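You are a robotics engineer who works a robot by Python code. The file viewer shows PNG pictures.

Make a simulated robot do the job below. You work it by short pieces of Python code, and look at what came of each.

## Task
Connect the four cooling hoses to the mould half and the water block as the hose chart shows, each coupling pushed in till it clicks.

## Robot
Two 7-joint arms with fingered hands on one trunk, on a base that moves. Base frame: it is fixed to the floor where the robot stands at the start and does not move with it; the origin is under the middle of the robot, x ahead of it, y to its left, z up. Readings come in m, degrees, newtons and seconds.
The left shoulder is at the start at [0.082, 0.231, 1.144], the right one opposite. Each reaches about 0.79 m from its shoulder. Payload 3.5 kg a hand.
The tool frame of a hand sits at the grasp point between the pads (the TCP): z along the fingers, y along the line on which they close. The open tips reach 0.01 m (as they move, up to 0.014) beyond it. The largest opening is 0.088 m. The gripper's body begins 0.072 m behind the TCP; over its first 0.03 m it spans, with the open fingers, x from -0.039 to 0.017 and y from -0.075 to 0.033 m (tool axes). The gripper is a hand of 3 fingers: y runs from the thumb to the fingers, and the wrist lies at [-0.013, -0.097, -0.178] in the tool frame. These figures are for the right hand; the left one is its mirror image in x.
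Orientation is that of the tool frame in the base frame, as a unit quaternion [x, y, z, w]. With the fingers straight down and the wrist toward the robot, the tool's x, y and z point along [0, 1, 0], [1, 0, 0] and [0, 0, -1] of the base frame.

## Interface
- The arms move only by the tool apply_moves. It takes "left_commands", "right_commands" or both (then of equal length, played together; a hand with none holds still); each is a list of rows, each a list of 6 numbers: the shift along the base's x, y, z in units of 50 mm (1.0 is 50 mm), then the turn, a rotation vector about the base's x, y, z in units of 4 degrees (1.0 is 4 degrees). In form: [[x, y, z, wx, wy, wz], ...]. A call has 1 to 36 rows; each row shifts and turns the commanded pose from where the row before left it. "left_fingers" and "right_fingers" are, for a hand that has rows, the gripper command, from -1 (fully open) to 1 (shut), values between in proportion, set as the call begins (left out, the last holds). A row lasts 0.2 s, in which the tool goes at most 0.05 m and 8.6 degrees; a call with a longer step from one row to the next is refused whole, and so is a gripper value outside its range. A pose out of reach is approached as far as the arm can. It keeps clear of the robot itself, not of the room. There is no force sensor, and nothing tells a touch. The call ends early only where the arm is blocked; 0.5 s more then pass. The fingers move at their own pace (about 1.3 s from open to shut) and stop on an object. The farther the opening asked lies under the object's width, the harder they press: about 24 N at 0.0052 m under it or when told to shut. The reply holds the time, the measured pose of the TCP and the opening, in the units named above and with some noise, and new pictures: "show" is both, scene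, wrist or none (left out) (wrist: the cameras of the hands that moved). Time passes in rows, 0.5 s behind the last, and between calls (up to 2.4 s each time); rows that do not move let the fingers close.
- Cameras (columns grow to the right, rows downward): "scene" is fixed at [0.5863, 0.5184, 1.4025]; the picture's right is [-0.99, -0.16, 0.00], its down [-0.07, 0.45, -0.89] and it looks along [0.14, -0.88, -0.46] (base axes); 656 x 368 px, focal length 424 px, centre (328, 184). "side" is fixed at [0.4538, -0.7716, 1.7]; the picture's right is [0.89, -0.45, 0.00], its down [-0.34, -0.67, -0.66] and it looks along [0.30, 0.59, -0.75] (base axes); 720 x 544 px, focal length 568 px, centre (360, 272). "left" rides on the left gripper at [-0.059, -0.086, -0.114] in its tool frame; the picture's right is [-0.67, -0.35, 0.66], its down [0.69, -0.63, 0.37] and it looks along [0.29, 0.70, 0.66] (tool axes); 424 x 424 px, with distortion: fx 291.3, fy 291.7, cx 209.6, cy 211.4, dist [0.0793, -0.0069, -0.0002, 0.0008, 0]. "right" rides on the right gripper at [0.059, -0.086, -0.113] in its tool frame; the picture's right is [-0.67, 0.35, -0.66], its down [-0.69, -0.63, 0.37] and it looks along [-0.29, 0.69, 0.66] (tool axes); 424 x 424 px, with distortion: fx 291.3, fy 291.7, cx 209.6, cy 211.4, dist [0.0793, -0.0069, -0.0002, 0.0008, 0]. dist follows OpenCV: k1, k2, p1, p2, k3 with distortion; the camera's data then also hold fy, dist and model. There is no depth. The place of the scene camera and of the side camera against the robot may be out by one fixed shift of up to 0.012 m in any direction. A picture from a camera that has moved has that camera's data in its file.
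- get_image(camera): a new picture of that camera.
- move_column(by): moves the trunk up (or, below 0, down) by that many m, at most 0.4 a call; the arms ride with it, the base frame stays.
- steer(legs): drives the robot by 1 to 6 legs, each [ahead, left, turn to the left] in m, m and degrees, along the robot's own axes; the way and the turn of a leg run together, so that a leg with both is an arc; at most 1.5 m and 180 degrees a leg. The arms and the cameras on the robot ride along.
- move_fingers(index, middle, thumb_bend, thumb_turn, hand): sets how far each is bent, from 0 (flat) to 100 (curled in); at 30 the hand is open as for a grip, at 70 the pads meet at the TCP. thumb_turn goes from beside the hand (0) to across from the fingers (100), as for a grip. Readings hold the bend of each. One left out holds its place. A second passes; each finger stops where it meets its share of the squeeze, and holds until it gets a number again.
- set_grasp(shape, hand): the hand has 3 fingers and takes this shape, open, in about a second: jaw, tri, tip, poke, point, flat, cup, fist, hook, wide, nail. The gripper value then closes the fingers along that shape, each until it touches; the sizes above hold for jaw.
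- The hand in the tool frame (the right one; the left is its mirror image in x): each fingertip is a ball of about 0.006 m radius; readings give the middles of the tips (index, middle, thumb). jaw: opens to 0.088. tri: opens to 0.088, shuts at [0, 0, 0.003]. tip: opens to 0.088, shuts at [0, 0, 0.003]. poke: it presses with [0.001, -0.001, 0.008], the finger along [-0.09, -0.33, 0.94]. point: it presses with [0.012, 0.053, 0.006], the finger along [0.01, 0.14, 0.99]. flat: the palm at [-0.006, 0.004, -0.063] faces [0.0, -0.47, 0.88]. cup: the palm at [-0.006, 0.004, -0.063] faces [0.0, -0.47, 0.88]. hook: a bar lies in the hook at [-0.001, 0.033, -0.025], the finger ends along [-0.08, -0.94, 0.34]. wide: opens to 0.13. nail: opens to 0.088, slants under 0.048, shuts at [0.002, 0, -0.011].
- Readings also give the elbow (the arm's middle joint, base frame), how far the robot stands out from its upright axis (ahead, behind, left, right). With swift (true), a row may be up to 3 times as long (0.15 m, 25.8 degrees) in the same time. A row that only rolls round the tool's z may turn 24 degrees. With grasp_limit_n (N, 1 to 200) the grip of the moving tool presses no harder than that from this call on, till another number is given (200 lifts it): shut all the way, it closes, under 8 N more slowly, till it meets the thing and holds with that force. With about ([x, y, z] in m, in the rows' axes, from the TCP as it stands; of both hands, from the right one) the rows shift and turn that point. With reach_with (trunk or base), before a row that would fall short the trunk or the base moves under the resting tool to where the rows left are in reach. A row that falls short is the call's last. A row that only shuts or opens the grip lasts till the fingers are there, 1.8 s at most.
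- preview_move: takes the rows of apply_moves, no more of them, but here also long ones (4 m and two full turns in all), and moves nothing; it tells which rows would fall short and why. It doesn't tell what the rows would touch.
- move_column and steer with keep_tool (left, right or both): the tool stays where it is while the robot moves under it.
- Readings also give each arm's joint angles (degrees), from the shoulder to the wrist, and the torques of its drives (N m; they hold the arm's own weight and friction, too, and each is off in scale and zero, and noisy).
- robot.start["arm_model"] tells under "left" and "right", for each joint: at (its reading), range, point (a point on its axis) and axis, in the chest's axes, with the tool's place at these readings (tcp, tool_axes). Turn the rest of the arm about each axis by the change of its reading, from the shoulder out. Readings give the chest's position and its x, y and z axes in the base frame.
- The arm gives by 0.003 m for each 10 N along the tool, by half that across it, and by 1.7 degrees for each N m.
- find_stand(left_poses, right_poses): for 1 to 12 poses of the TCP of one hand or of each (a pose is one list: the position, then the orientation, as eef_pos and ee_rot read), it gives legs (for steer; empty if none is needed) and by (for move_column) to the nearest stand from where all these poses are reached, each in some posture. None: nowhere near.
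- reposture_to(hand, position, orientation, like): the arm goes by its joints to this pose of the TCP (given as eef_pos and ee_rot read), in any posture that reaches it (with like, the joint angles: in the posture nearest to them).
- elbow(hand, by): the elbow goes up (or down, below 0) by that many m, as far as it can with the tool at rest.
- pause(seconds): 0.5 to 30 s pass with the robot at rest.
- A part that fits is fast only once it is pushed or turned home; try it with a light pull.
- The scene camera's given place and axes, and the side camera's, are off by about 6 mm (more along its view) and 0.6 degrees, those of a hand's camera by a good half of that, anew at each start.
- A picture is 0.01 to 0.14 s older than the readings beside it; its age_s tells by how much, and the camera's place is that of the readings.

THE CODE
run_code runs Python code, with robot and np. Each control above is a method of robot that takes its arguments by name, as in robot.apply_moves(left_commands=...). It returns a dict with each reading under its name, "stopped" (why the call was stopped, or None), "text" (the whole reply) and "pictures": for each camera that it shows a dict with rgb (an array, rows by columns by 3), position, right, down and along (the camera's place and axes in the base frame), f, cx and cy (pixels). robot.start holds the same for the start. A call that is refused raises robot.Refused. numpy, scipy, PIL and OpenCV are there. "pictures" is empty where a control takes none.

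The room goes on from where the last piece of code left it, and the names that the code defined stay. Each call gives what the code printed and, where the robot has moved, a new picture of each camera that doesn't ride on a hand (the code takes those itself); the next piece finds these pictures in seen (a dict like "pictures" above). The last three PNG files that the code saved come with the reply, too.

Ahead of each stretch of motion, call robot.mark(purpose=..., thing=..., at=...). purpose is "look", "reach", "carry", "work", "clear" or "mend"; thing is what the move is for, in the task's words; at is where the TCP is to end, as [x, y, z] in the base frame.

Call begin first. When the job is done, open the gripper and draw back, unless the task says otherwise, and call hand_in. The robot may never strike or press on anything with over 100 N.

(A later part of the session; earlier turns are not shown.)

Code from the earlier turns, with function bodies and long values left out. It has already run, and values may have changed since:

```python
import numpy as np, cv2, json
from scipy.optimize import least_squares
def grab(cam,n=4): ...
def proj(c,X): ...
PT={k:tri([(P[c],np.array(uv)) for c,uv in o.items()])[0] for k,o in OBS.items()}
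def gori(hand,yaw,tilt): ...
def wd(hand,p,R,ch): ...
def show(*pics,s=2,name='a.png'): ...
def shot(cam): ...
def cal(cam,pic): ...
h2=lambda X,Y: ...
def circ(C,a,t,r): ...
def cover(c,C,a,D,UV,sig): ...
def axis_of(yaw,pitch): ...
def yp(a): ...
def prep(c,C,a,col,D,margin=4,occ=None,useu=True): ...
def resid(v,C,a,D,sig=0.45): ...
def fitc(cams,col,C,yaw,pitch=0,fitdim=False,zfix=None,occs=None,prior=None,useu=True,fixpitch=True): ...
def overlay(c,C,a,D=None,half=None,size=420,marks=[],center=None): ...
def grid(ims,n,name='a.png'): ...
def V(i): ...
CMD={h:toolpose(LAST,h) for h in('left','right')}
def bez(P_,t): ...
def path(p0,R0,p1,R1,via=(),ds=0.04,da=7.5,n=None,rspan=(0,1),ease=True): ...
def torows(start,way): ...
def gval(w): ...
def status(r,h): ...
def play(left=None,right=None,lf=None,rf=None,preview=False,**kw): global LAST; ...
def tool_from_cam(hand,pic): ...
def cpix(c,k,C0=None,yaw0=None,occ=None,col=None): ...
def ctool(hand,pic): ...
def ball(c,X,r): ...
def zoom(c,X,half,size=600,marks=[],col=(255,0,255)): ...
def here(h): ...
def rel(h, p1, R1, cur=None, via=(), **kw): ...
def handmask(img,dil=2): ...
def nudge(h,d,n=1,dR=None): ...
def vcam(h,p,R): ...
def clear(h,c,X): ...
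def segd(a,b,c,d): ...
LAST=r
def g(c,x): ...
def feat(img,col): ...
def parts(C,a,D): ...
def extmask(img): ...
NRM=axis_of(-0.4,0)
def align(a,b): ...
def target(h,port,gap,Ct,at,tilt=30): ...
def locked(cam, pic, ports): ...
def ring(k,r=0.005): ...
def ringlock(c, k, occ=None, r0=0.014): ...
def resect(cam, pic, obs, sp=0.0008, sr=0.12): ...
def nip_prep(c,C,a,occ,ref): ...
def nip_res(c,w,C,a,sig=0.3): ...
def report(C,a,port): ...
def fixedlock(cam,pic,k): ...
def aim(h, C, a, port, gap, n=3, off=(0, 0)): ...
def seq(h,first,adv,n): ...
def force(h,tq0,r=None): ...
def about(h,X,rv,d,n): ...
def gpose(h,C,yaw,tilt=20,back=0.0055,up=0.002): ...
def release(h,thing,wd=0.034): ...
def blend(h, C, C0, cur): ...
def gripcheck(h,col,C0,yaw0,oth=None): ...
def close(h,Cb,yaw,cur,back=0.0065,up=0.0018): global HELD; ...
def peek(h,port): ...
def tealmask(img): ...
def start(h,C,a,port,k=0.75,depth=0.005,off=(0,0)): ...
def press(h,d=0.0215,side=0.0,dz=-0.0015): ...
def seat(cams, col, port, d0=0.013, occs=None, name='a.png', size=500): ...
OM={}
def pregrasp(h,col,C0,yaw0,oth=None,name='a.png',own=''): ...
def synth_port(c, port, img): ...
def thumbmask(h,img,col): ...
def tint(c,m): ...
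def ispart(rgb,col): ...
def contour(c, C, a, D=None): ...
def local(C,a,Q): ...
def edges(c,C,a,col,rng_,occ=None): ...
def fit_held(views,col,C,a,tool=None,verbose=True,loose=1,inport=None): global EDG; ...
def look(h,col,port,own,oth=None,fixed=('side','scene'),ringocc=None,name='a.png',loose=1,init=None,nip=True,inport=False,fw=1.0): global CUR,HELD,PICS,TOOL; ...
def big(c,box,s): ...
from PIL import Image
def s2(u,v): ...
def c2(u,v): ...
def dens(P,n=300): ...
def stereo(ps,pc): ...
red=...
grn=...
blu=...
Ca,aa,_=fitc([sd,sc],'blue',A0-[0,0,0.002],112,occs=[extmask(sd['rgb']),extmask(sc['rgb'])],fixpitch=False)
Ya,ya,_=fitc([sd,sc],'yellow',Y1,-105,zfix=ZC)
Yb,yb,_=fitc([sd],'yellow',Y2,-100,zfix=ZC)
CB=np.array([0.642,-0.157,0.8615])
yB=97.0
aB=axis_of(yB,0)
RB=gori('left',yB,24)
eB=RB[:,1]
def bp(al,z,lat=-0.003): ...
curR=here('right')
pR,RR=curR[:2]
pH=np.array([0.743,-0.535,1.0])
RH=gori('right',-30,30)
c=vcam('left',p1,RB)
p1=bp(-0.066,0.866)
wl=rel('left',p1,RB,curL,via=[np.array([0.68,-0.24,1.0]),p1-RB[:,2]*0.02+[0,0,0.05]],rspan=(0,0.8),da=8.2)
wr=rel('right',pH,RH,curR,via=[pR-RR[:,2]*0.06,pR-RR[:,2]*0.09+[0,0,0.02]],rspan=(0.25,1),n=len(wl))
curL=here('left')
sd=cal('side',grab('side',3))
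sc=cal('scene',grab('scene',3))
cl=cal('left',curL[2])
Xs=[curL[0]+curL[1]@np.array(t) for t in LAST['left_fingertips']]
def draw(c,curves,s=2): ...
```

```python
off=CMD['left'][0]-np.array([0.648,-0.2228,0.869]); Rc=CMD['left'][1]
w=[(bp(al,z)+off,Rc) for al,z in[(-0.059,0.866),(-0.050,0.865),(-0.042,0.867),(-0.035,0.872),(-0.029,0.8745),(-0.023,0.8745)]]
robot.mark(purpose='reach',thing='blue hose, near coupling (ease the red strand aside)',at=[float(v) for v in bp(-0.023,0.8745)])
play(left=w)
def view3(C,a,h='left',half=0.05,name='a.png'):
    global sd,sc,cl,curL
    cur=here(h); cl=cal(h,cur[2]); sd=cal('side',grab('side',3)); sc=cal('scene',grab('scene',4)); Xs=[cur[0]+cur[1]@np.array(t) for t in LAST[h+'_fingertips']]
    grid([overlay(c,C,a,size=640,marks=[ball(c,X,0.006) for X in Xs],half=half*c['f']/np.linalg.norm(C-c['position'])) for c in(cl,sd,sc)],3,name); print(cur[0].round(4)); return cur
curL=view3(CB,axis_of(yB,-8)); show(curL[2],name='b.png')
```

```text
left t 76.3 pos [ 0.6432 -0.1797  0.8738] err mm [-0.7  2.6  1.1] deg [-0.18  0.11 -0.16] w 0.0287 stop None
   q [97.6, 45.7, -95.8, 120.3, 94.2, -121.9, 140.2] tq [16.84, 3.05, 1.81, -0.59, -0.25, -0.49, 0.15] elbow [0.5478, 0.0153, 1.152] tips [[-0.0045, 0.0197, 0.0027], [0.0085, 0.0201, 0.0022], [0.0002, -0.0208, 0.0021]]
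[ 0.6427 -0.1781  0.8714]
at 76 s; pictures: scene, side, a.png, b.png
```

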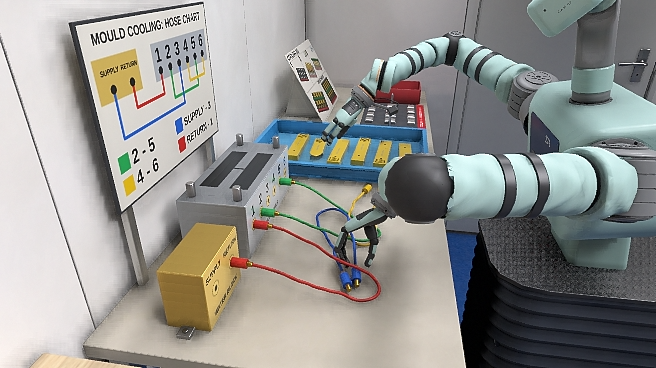

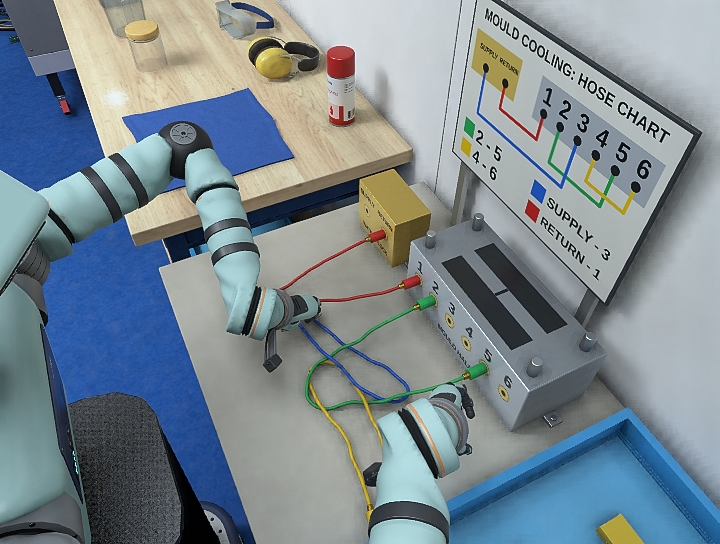

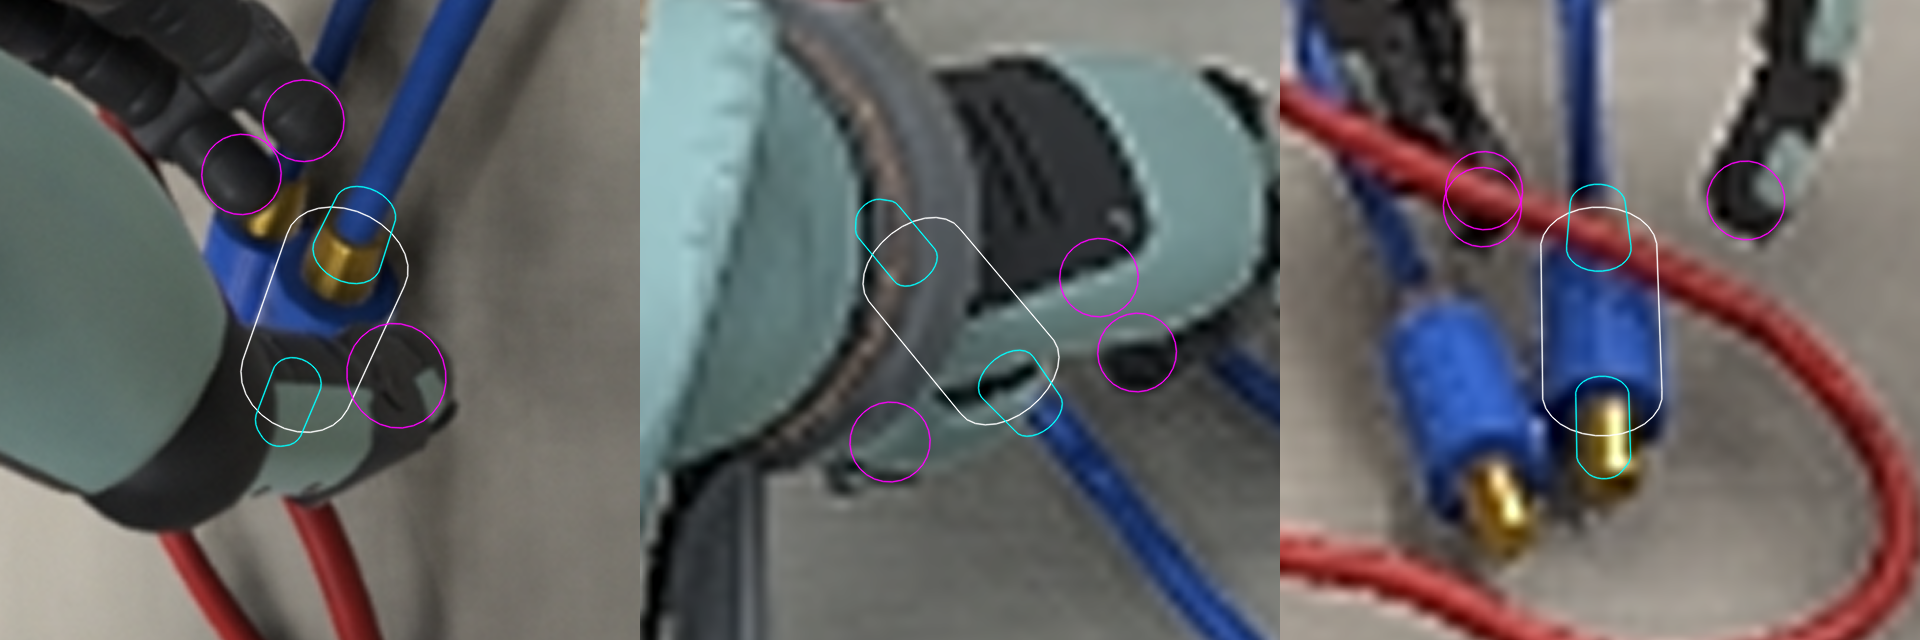

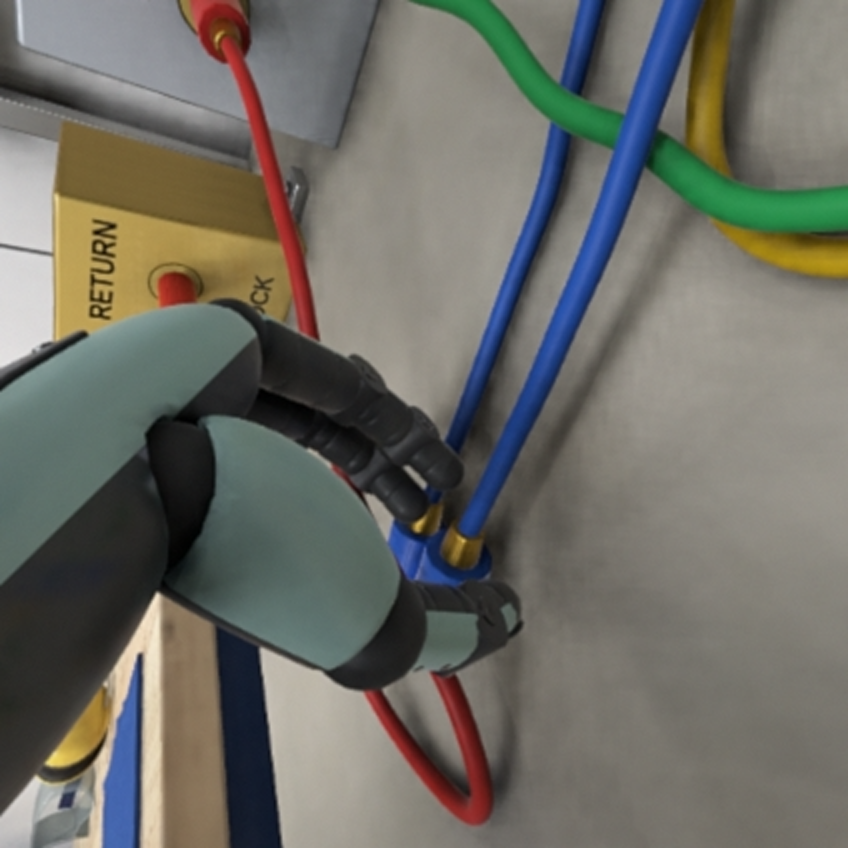

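```python
def colmask(img,col):
    I=img.astype(float); R_,G_,B_=I[...,0],I[...,1],I[...,2]
    m={'red':(R_>1.35*G_)&(R_>1.35*B_)&(G_<1.3*B_+10),'green':(G_>1.3*R_)&(G_>1.2*B_),'blue':(B_>1.35*R_)&(B_>1.25*G_),'yellow':(R_>1.6*B_)&(G_>1.5*B_)}[col]
    return cv2.dilate(m.astype(np.uint8),np.ones((3,3),np.uint8))>0
p,R=curL[:2]
C,a,_=fitc([cl,sc],'blue',CB+aB*0.002,yB,pitch=-5,occs=[OM['left']|tealmask(cl['rgb']),extmask(sc['rgb'])|colmask(sc['rgb'],'red')],fixpitch=False)
print(C,yp(a),'in tool',(R.T@(C-p)*1e3).round(1))
Xs=[p+R@np.array(t) for t in LAST['left_fingertips']]
grid([overlay(c,C,a,size=800,marks=[ball(c,X,0.006) for X in Xs],half=0.04*c['f']/np.linalg.norm(C-c['position'])) for c in(cl,sc)],2)
```

```text
[ 0.6423127  -0.14893177  0.86656847] (np.float64(90.30285641242988), np.float64(0.6324377170505591)) in tool [24.5  3.1 16.3]
at 76 s; pictures: a.png
```

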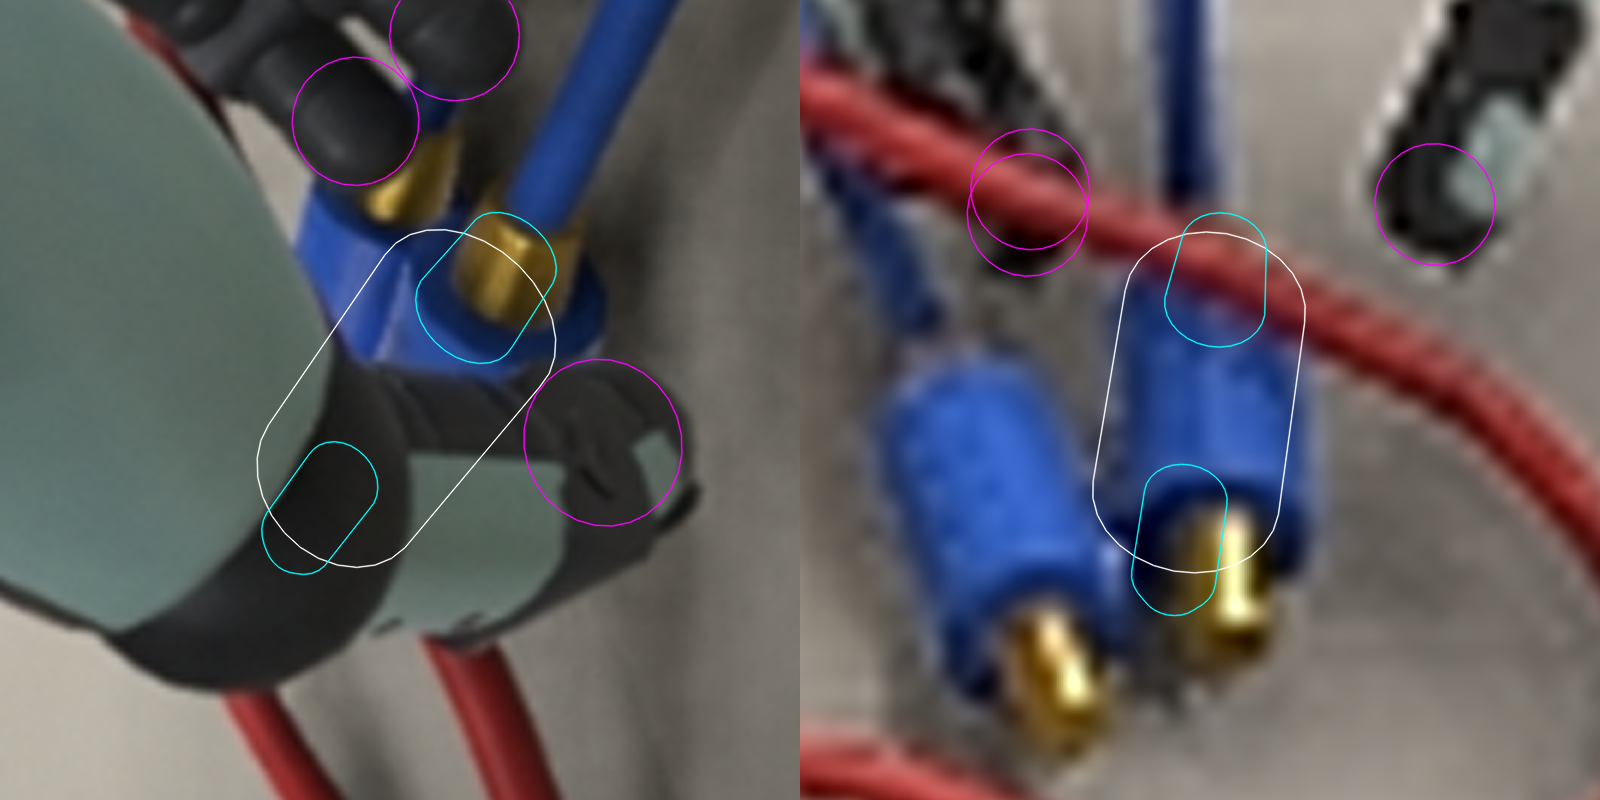

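```python
def unz(c,X,half,size,uv): return proj(c,X)[0]+(np.array(uv,float)-size/2)*2*half/size
hl=0.04*cl['f']/np.linalg.norm(C-cl['position']); hs=0.04*sc['f']/np.linalg.norm(C-sc['position'])
u1=unz(cl,C,hl,800,(512,290)); u2=unz(sc,C,hs,800,(418,535)); u3=unz(sc,C,hs,800,(424,628))
def f(x):
    Cc=x[:3]/1e3; a=axis_of(x[3],x[4])
    return np.r_[proj(cl,Cc-0.015*a)[0]-u1,(proj(sc,Cc+0.015*a)[0]-u2)*2,(proj(sc,Cc+0.0275*a)[0]-u3)*2,(x[3]-97)/4,(x[4]+6)/5,(x[2]-861.5)/1.0]
s=least_squares(f,np.r_[CB*1e3,97,-6]); print(s.x.round(1),s.fun.round(2)); C1,a1=s.x[:3]/1e3,axis_of(*s.x[3:])
C2,a2,cc=fit_held([dict(c=cl,edge=True,shift=1.0,w=1),dict(c=sc,edge=True,shift=0.3,w=1,rs=0.4,occ=colmask(sc['rgb'],'red'))],'blue',C1,a1,loose=0.5); print(C2,yp(a2))
grid([overlay(c,Cq,aq,size=640,marks=[ball(c,X,0.006) for X in Xs],half=0.04*c['f']/np.linalg.norm(C-c['position'])) for Cq,aq,cs in((C1,a1,(cl,sc)),(C2,a2,cc)) for c in cs],2)
for Cq in(C1,C2): d=Cq-p; print('ahead %.1f lat %.1f below %.1f'%(d@aB*1e3,d@eB*1e3,-d[2]*1e3))
```

```text
[ 640.8 -152.1  861.4   97.1   -5.4] [-0.04 -0.01  0.17 -0.11 -0.13  0.08  0.03  0.12 -0.08]
shifts px [-0.14 -0.34  0.08  0.09] sd [0.46 0.71 0.58 0.8  1.11] edges [39, 46]
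[ 0.64144591 -0.15218625  0.86059884] (np.float64(97.91775808681791), np.float64(-8.117720927184902))
ahead 26.0 lat 1.3 below 10.0
ahead 25.9 lat 1.9 below 10.8
at 76 s; pictures: a.png
```

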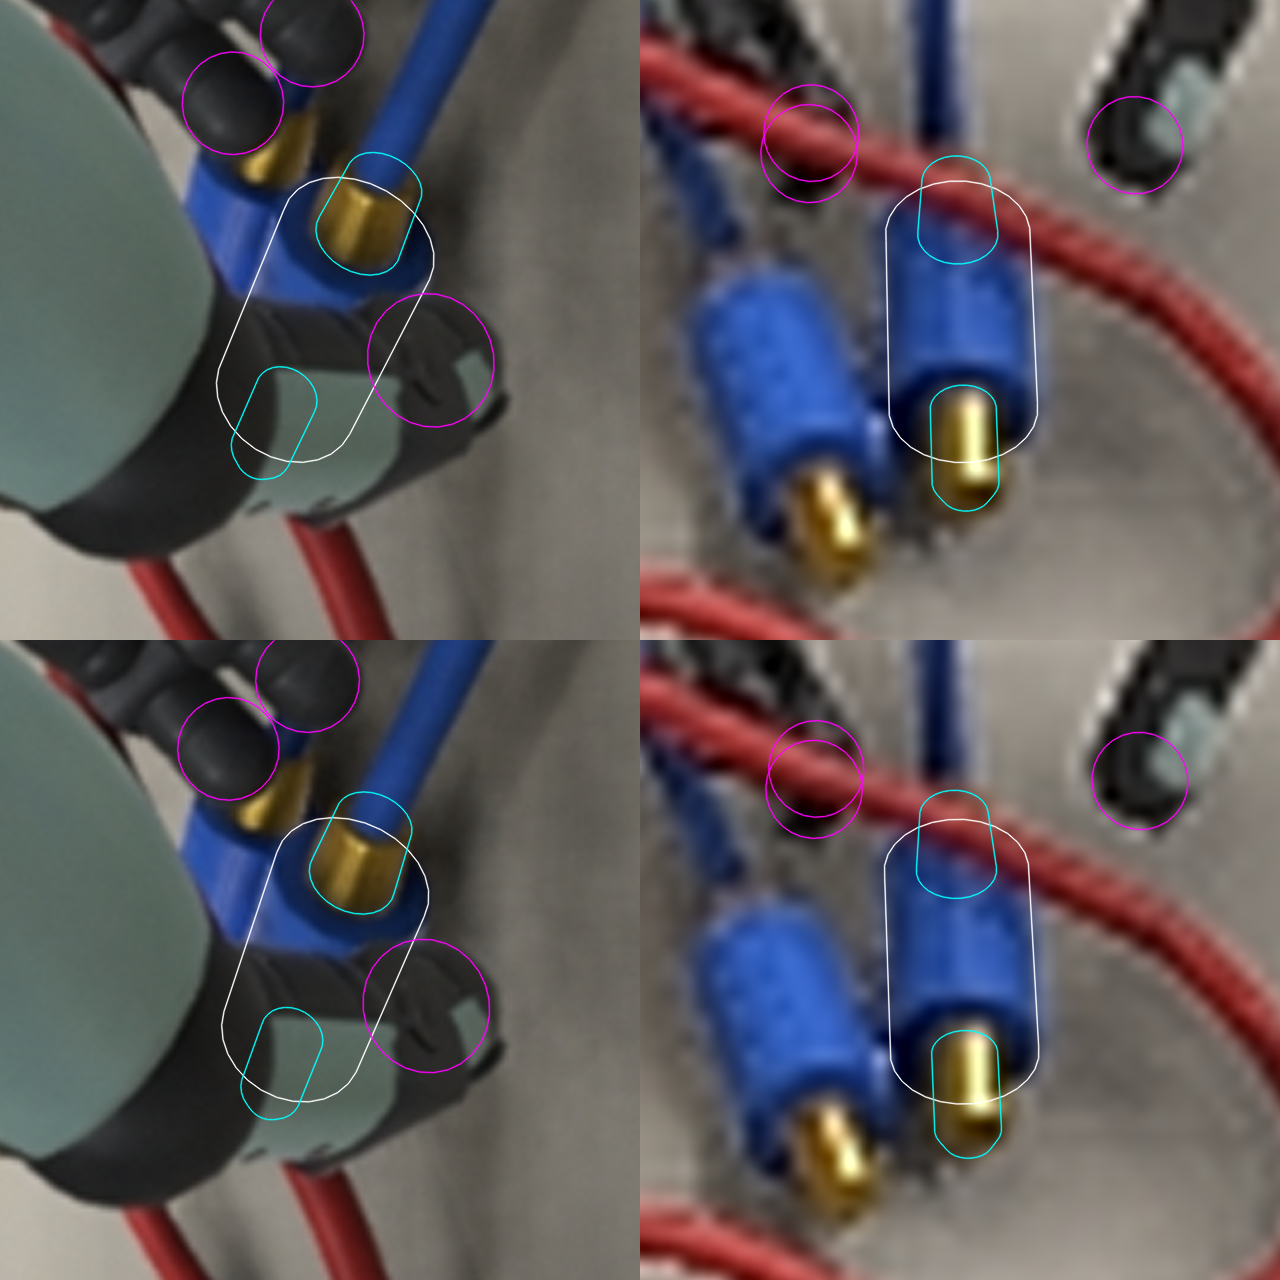

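```python
CB=(C1+C2)/2; pc,Rc=CMD['left']; dR=gori('left',97.5,20)@RB.T
mv=aB*0.0147+eB*0.0003+np.array([0,0,-0.0078])
w=path(pc,Rc,pc+mv,dR@Rc,via=[pc+aB*0.006+[0,0,-0.001]],n=3)
robot.mark(purpose='reach',thing='blue hose, near coupling',at=[float(v) for v in p+mv])
play(left=w); curL=view3(CB,axis_of(97.5,-7),half=0.04)
```

```text
left t 77.2 pos [ 0.6421 -0.164   0.8668] err mm [-0.3  3.7  1.9] deg [-0.17  0.21  0.13] w 0.0293 stop None
   q [94.5, 50.4, -94.3, 123.1, 89.0, -117.9, 138.7] tq [16.52, 3.85, 2.57, -0.31, -0.41, -0.32, 0.11] elbow [0.5362, 0.0425, 1.1441] tips [[-0.0045, 0.0197, 0.0027], [0.0085, 0.0201, 0.0022], [0.0002, -0.0208, 0.0021]]
[ 0.6415 -0.164   0.8663]
at 77 s; pictures: scene, side, a.png
```

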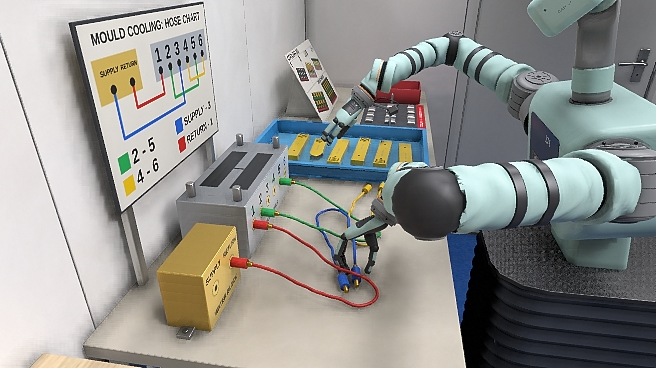

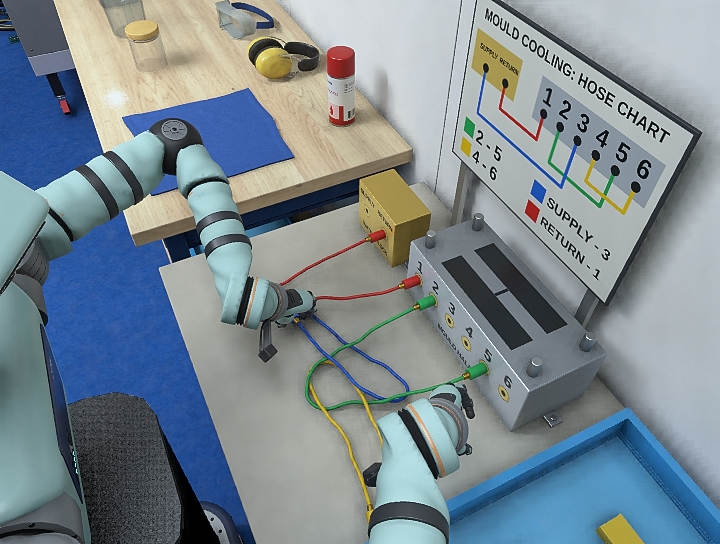

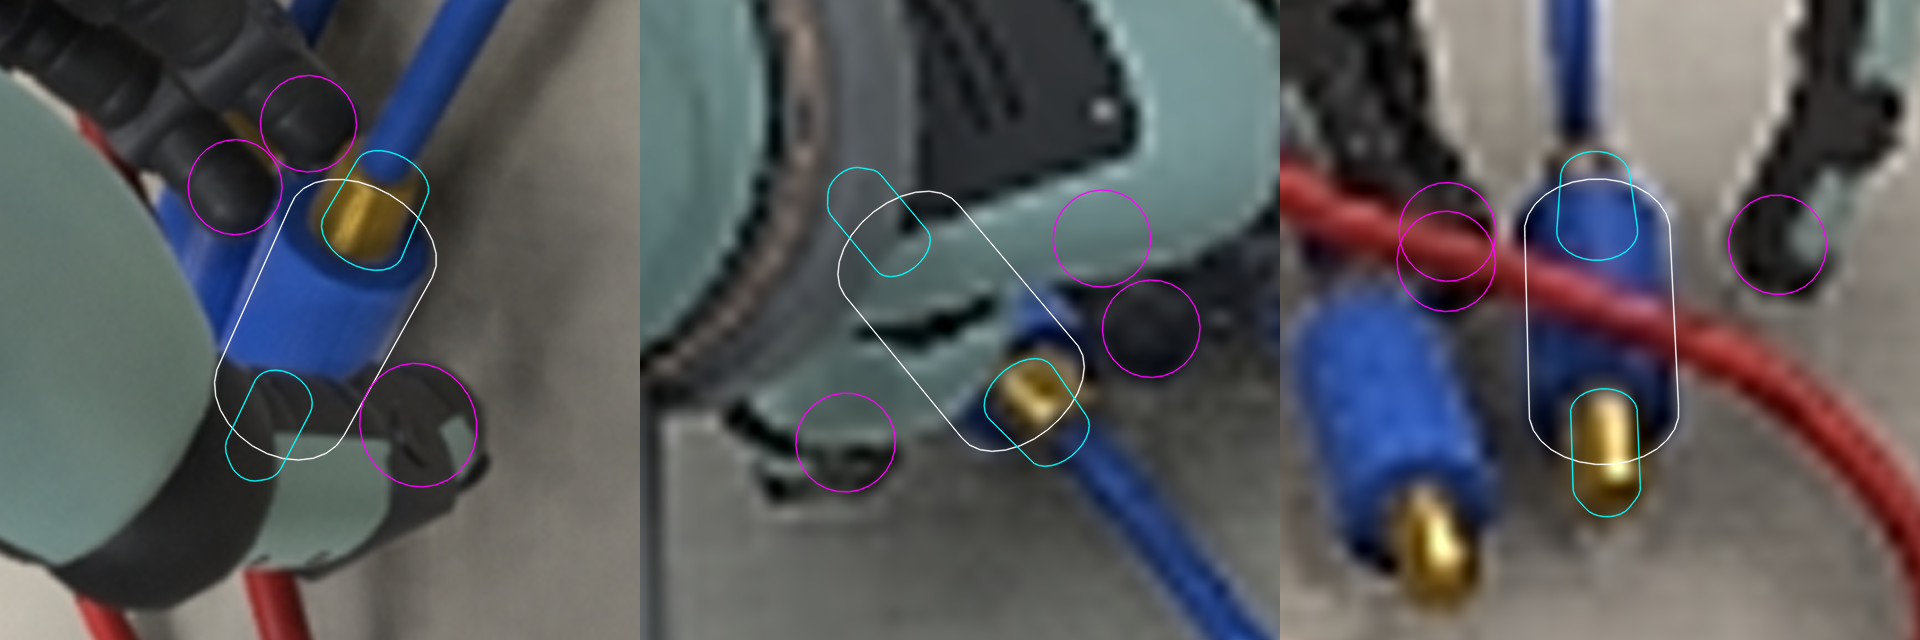

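```python
def edgecheck(h,col,C0,a0,cur,extra=(),loose=0.5):
    p,R=cur[:2]; c=cal(h,cur[2])
    C,a,cc=fit_held([dict(c=c,edge=True,shift=1.0,w=1)]+list(extra),col,C0,a0,loose=loose); d=C-p; ah=axis_of(yp(a)[0],0)
    print(C.round(4),np.round(yp(a),1),'ahead %.1f lat %.1f below %.1f'%(d@ah*1e3,d@R[:,1]*1e3,-d[2]*1e3))
    Xs=[p+R@np.array(t) for t in LAST[h+'_fingertips']]
    grid([overlay(c,C,a,size=640,marks=[ball(c,X,0.006) for X in Xs],half=0.04*c['f']/np.linalg.norm(C-c['position'])) for c in cc],len(cc)); return C,a
C,a=edgecheck('left','blue',CB,axis_of(97.5,-7),curL,[dict(c=sc,edge=True,shift=0.3,w=1,rs=0.4,occ=colmask(sc['rgb'],'red'))])
```

```text
shifts px [-0.83 -0.37 -0.3   1.32] sd [0.51 0.78 0.91 0.72 0.73] edges [68, 70]
[ 0.6413 -0.1536  0.8628] [97.6 -6.4] ahead 10.3 lat 1.2 below 3.5
at 77 s; pictures: a.png
```

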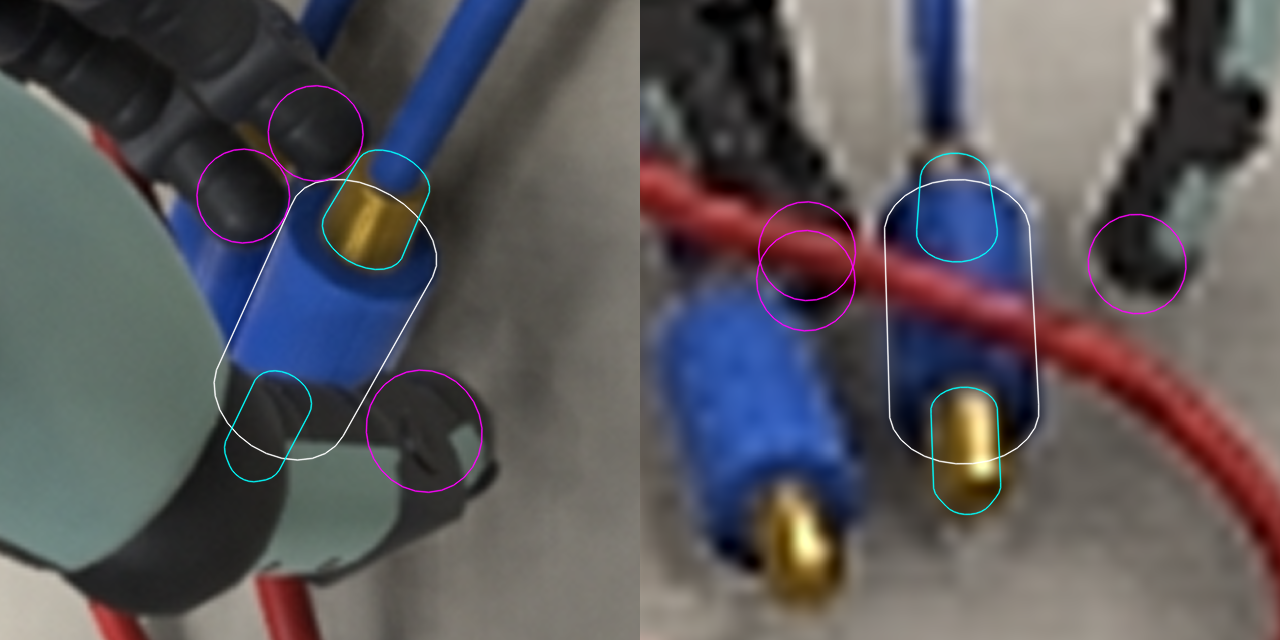

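```python
robot.mark(purpose='reach',thing='blue hose, near coupling (grip)',at=[float(v) for v in curL[0]+[0,0,-0.001]])
w=nudge('left',np.array([0,0,-0.001])-aB*0.0003); play(left=w+w+w,lf=1.0)
curL=view3(C,a,half=0.04)
C,a=edgecheck('left','blue',C,a,curL,[dict(c=sc,edge=True,shift=0.3,w=1,rs=0.4,occ=colmask(sc['rgb'],'red'))],loose=1)
p,R=curL[:2]; HELD=dict(Ct=R.T@(C-p),at=R.T@a); print(HELD); show(curL[2],name='b.png')
```

```text
left t 78.2 pos [ 0.6424 -0.1637  0.8653] err mm [-0.   4.3  1.4] deg [0.03 0.06 0.11] w 0.015 stop None
   q [94.2, 50.4, -94.4, 123.0, 88.6, -117.9, 138.6] tq [16.81, 3.59, 2.31, -0.06, -0.17, -0.3, 0.17] elbow [0.5378, 0.0429, 1.1442] tips [[-0.0053, 0.0131, 0.0038], [0.0088, 0.0123, 0.0034], [-0.0007, -0.0161, 0.0023]]
[ 0.6412 -0.1639  0.8647]
shifts px [-0.75 -1.4   1.    0.36] sd [1.29 1.16 0.93 1.25 1.45] edges [21, 29]
[ 0.6399 -0.1506  0.863 ] [102.6  -1. ] ahead 13.2 lat 0.4 below 1.7
{'Ct': array([0.01190148, 0.00038825, 0.00621945]), 'at': array([ 0.92798024, -0.08634245,  0.36248814])}
at 78 s; pictures: scene, side, a.png, b.png
```

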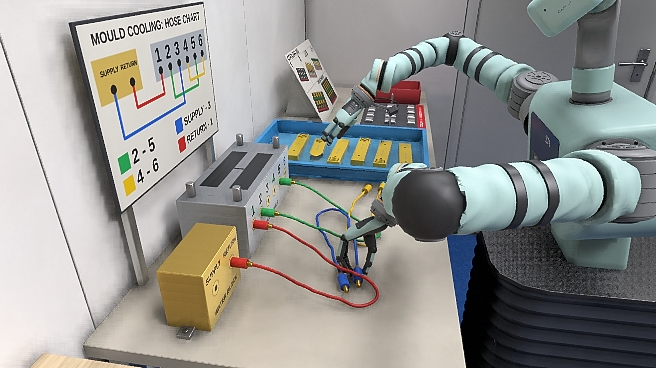

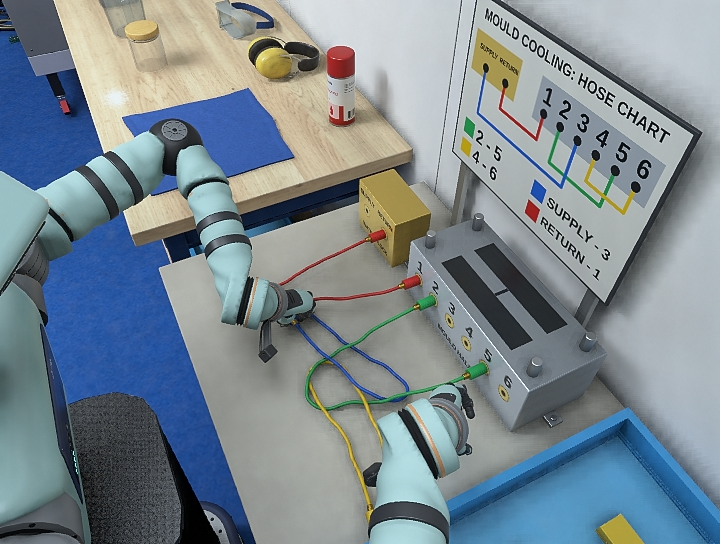

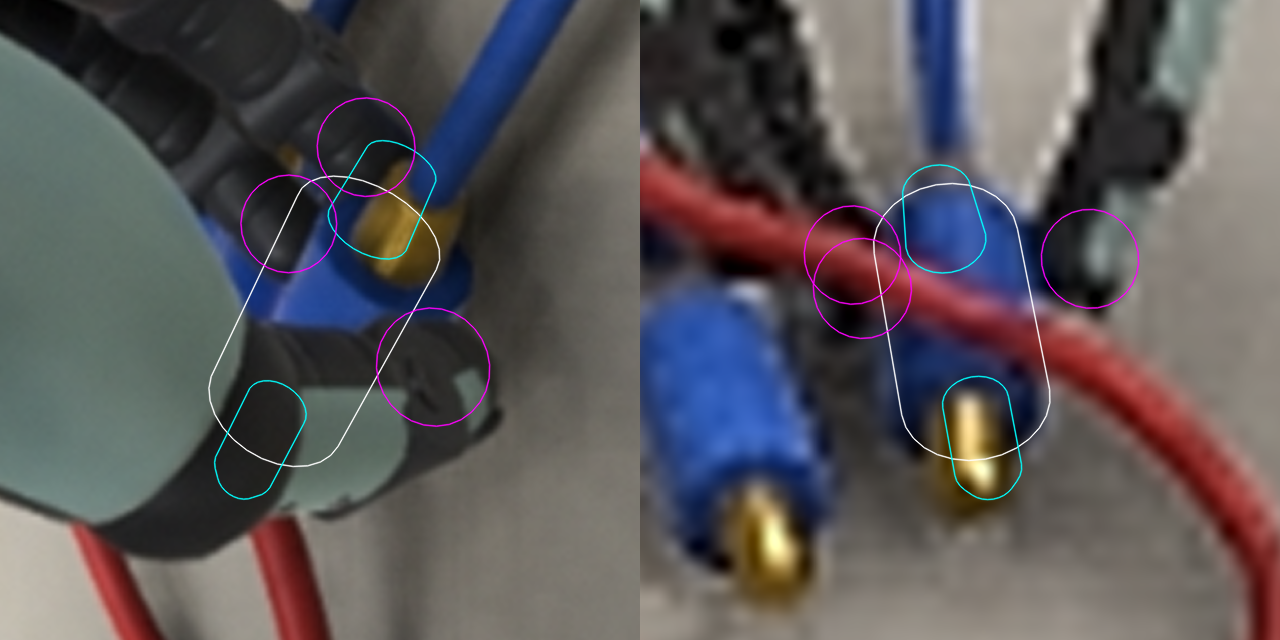

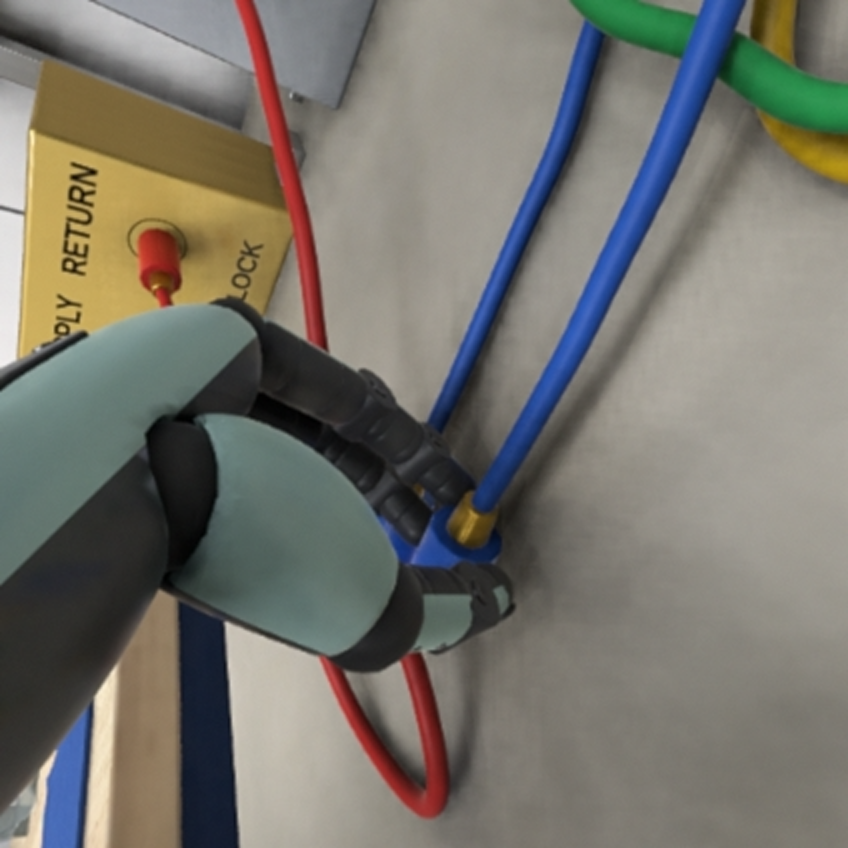

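```python
hl=0.04*cl['f']/np.linalg.norm(C-cl['position']); hs=0.04*sc['f']/np.linalg.norm(C-sc['position'])
dl=np.array([-0.75,-1.4]); ds=np.array([1.0,0.36])
u1=unz(cl,C,hl,640,(402,256)); u2=unz(sc,C,hs,640,(320,410)); u3=unz(sc,C,hs,640,(330,488))
def f(x):
    Cc=x[:3]/1e3; a=axis_of(x[3],x[4])
    return np.r_[proj(cl,Cc-0.015*a)[0]-u1,(proj(sc,Cc+0.015*a)[0]-u2)*1,(proj(sc,Cc+0.0275*a)[0]-u3)*1,(x[3]-97)/4,(x[4]+6)/5,(x[2]-862)/1.0,((Cc-p)@R[:,1]*1e3+1.7)/0.5]
s=least_squares(f,np.r_[CB*1e3,97,-6]); print(s.x.round(1),s.fun.round(2)); C1,a1=s.x[:3]/1e3,axis_of(*s.x[3:])
C,a=edgecheck('left','blue',C1,a1,curL,[dict(c=sc,edge=True,shift=0.3,w=1,rs=0.4,occ=colmask(sc['rgb'],'red'))],loose=0.4)
HELD=dict(Ct=R.T@(C-p),at=R.T@a); print(HELD)
for t in LAST['left_fingertips']:
    d=p+R@np.array(t)-C; e=np.cross(a,[0,0,1.]); e/=np.linalg.norm(e); print('tip along %.1f lateral %.1f up %.1f'%(d@a*1e3,d@e*1e3,d@np.cross(e,a)*1e3))
```

```text
[ 637.7 -151.8  861.1   92.8   -1.9] [-0.51 -0.29  0.72  0.08 -0.21 -0.33 -1.05  0.81 -0.94 -0.3 ]
shifts px [-0.44 -0.08 -0.34  0.92] sd [0.54 0.76 0.77 0.8  0.88] edges [56, 58]
[ 0.6372 -0.1534  0.8613] [97.8 -5.6] ahead 10.9 lat -2.6 below 3.4
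{'Ct': array([ 0.00907882, -0.00262558,  0.00696442]), 'at': array([ 0.89912549, -0.00170757,  0.4376876 ])}
tip along -14.3 lateral 15.7 up -3.5
tip along -1.8 lateral 14.9 up 3.0
tip along -10.8 lateral -13.5 up -0.0
at 78 s; pictures: a.png
```

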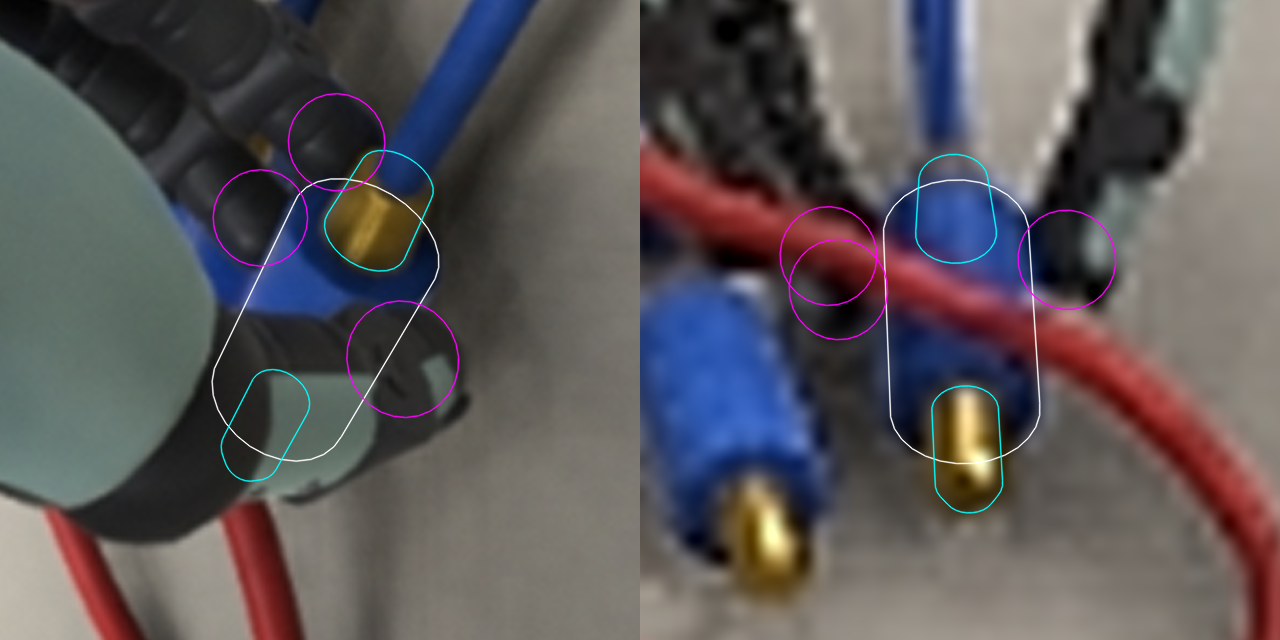

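```python
TQL0=np.array(LAST['left_joint torques'])
p0,R0=curL[:2]
pm=np.array([0.672,-0.278,0.925]); Rm=gori('left',62,24)
w=rel('left',pm,Rm,curL,via=[p0-aB*0.05+[0,0,0.002],np.array([0.652,-0.265,0.875])],rspan=(0.35,1),ds=0.03)
print(np.round([x[0] for x in w],3))
robot.mark(purpose='carry',thing='blue hose coupling to port 3',at=[float(v) for v in target('left','3',0.009,HELD['Ct'],HELD['at'])[0]])
play(left=w); curL=here('left'); show(curL[2],shot('right'),name='b.png')
```

```text
[[ 0.643 -0.176  0.864]
 [ 0.645 -0.188  0.865]
 [ 0.647 -0.203  0.867]
 [ 0.649 -0.22   0.87 ]
 [ 0.652 -0.238  0.876]
 [ 0.656 -0.254  0.884]
 [ 0.661 -0.266  0.895]
 [ 0.666 -0.275  0.906]
 [ 0.67  -0.28   0.917]
 [ 0.673 -0.282  0.924]]
left t 80.6 pos [ 0.6734 -0.2793  0.9264] err mm [0.2 2.8 2.2] deg [-0.23  0.09  0.1 ] w 0.0062 stop None
   q [96.2, 41.7, -82.4, 117.3, 78.7, -105.2, 98.2] tq [17.68, 3.82, 3.25, -0.58, -0.6, -0.22, 0.15] elbow [0.5543, -0.0041, 1.144] tips [[-0.0072, 0.0078, 0.0028], [0.01, 0.011, 0.0045], [0.0025, -0.0118, 0.0022]]
at 81 s; pictures: scene, side, b.png
```

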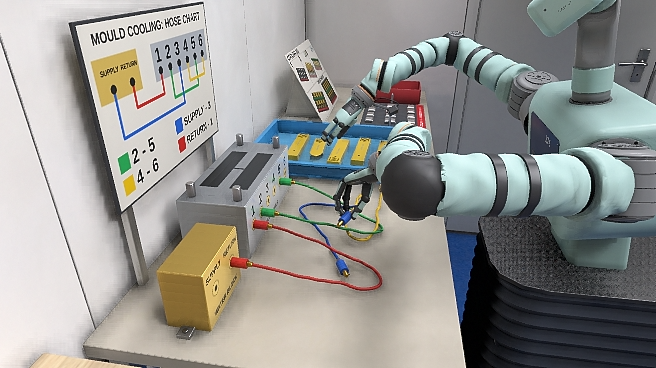

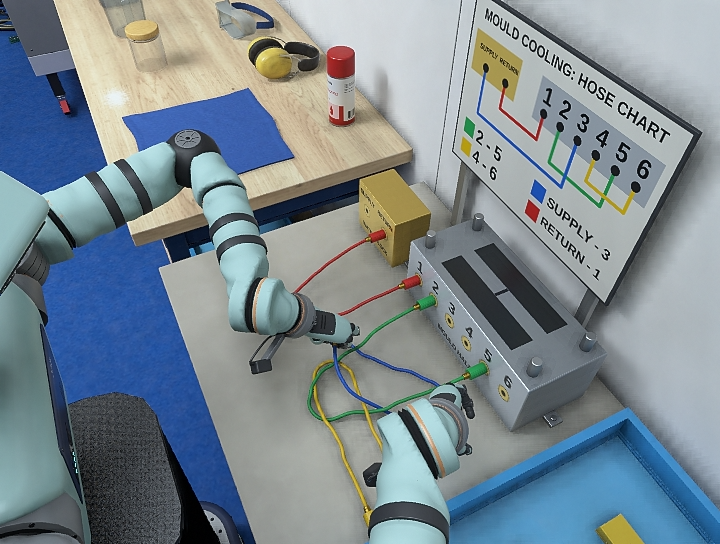

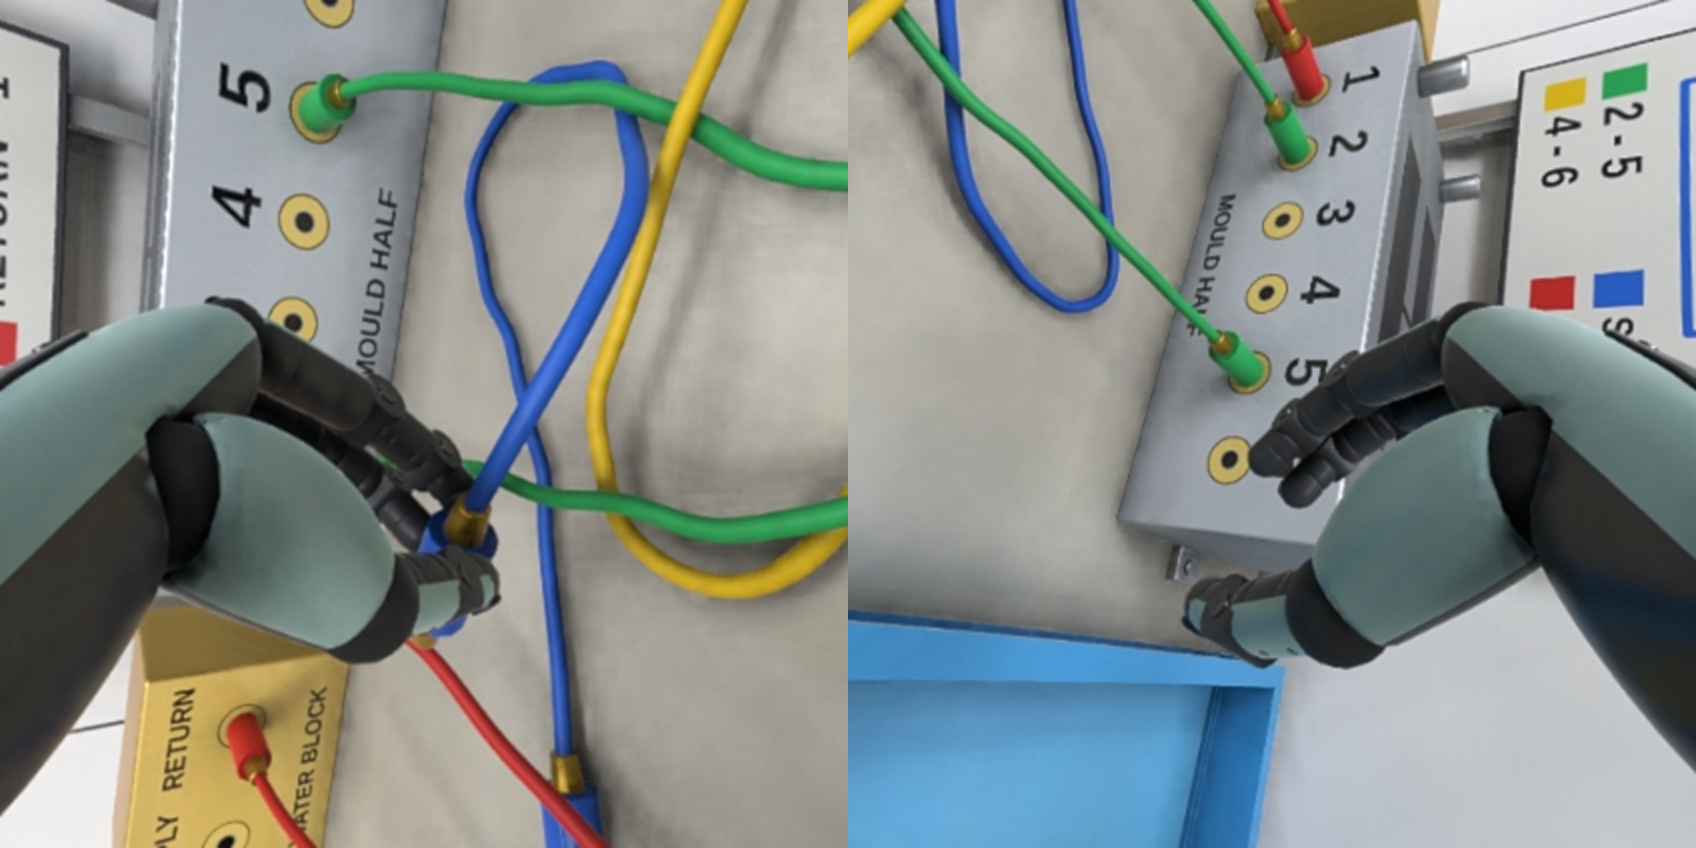

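```python
p,R=curL[:2]; at=np.array([0.83,-0.22,0.51]); at/=np.linalg.norm(at); Ct=np.array([0.0105,-0.0014,0.006])
sc=cal('scene',grab('scene',4))
C,a=edgecheck('left','blue',p+R@Ct,R@at,curL,[dict(c=sc,edge=True,shift=1.0,w=1,rs=0.4)],loose=0.7)
HELD=dict(Ct=R.T@(C-p),at=R.T@a); print(HELD)
pt,Rt=target('left','3',0.011,HELD['Ct'],HELD['at']); print(pt,Rt.round(3),np.degrees(np.arccos(-Rt[2,2])))
CH=(np.array(LAST['chest position']),np.array(LAST['chest axes']).T); print(wd('left',pt+NRM*0.035,Rt,CH))
w=rel('left',pt,Rt,curL,via=[np.array([0.70,-0.315,0.945]),pt-NRM*0.06+[0,0,0.012]],rspan=(0,0.85),ds=0.03,da=8)
print(np.round([x[0] for x in w],3)); play(left=w+seq('left',w[-1:],0.035,2),preview=True)
```

```text
shifts px [-0.02 -0.22 -4.07  5.08] sd [2.16 1.25 1.56 0.84 0.59] edges [39, 57]
[ 0.6701 -0.2729  0.9302] [ 69.  -13.8] ahead 5.3 lat -6.1 below -4.9
{'Ct': array([ 0.00620908, -0.00608276, -0.00264731]), 'at': array([ 0.78397695, -0.11957667,  0.60916465])}
[ 0.82313339 -0.32879237  0.90943849] [[ 0.783 -0.127  0.609]
 [-0.105 -0.992 -0.071]
 [ 0.613 -0.008 -0.79 ]] 37.79393970390236
0.5332467287183971
[[ 0.677 -0.286  0.926]
 [ 0.683 -0.292  0.929]
 [ 0.691 -0.299  0.931]
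 [ 0.702 -0.306  0.932]
 [ 0.715 -0.312  0.931]
 [ 0.728 -0.317  0.929]
 [ 0.743 -0.322  0.927]
 [ 0.757 -0.325  0.924]
 [ 0.772 -0.327  0.92 ]
 [ 0.785 -0.329  0.917]
 [ 0.798 -0.33   0.914]
 [ 0.808 -0.331  0.911]
 [ 0.817 -0.331  0.91 ]
 [ 0.823 -0.331  0.908]]
every row is in reach
left fingertips at the last pose, as now bent (base frame): [[0.852, -0.336, 0.903], [0.865, -0.341, 0.912], [0.861, -0.317, 0.909]]
at 81 s; pictures: scene, side, a.png
```

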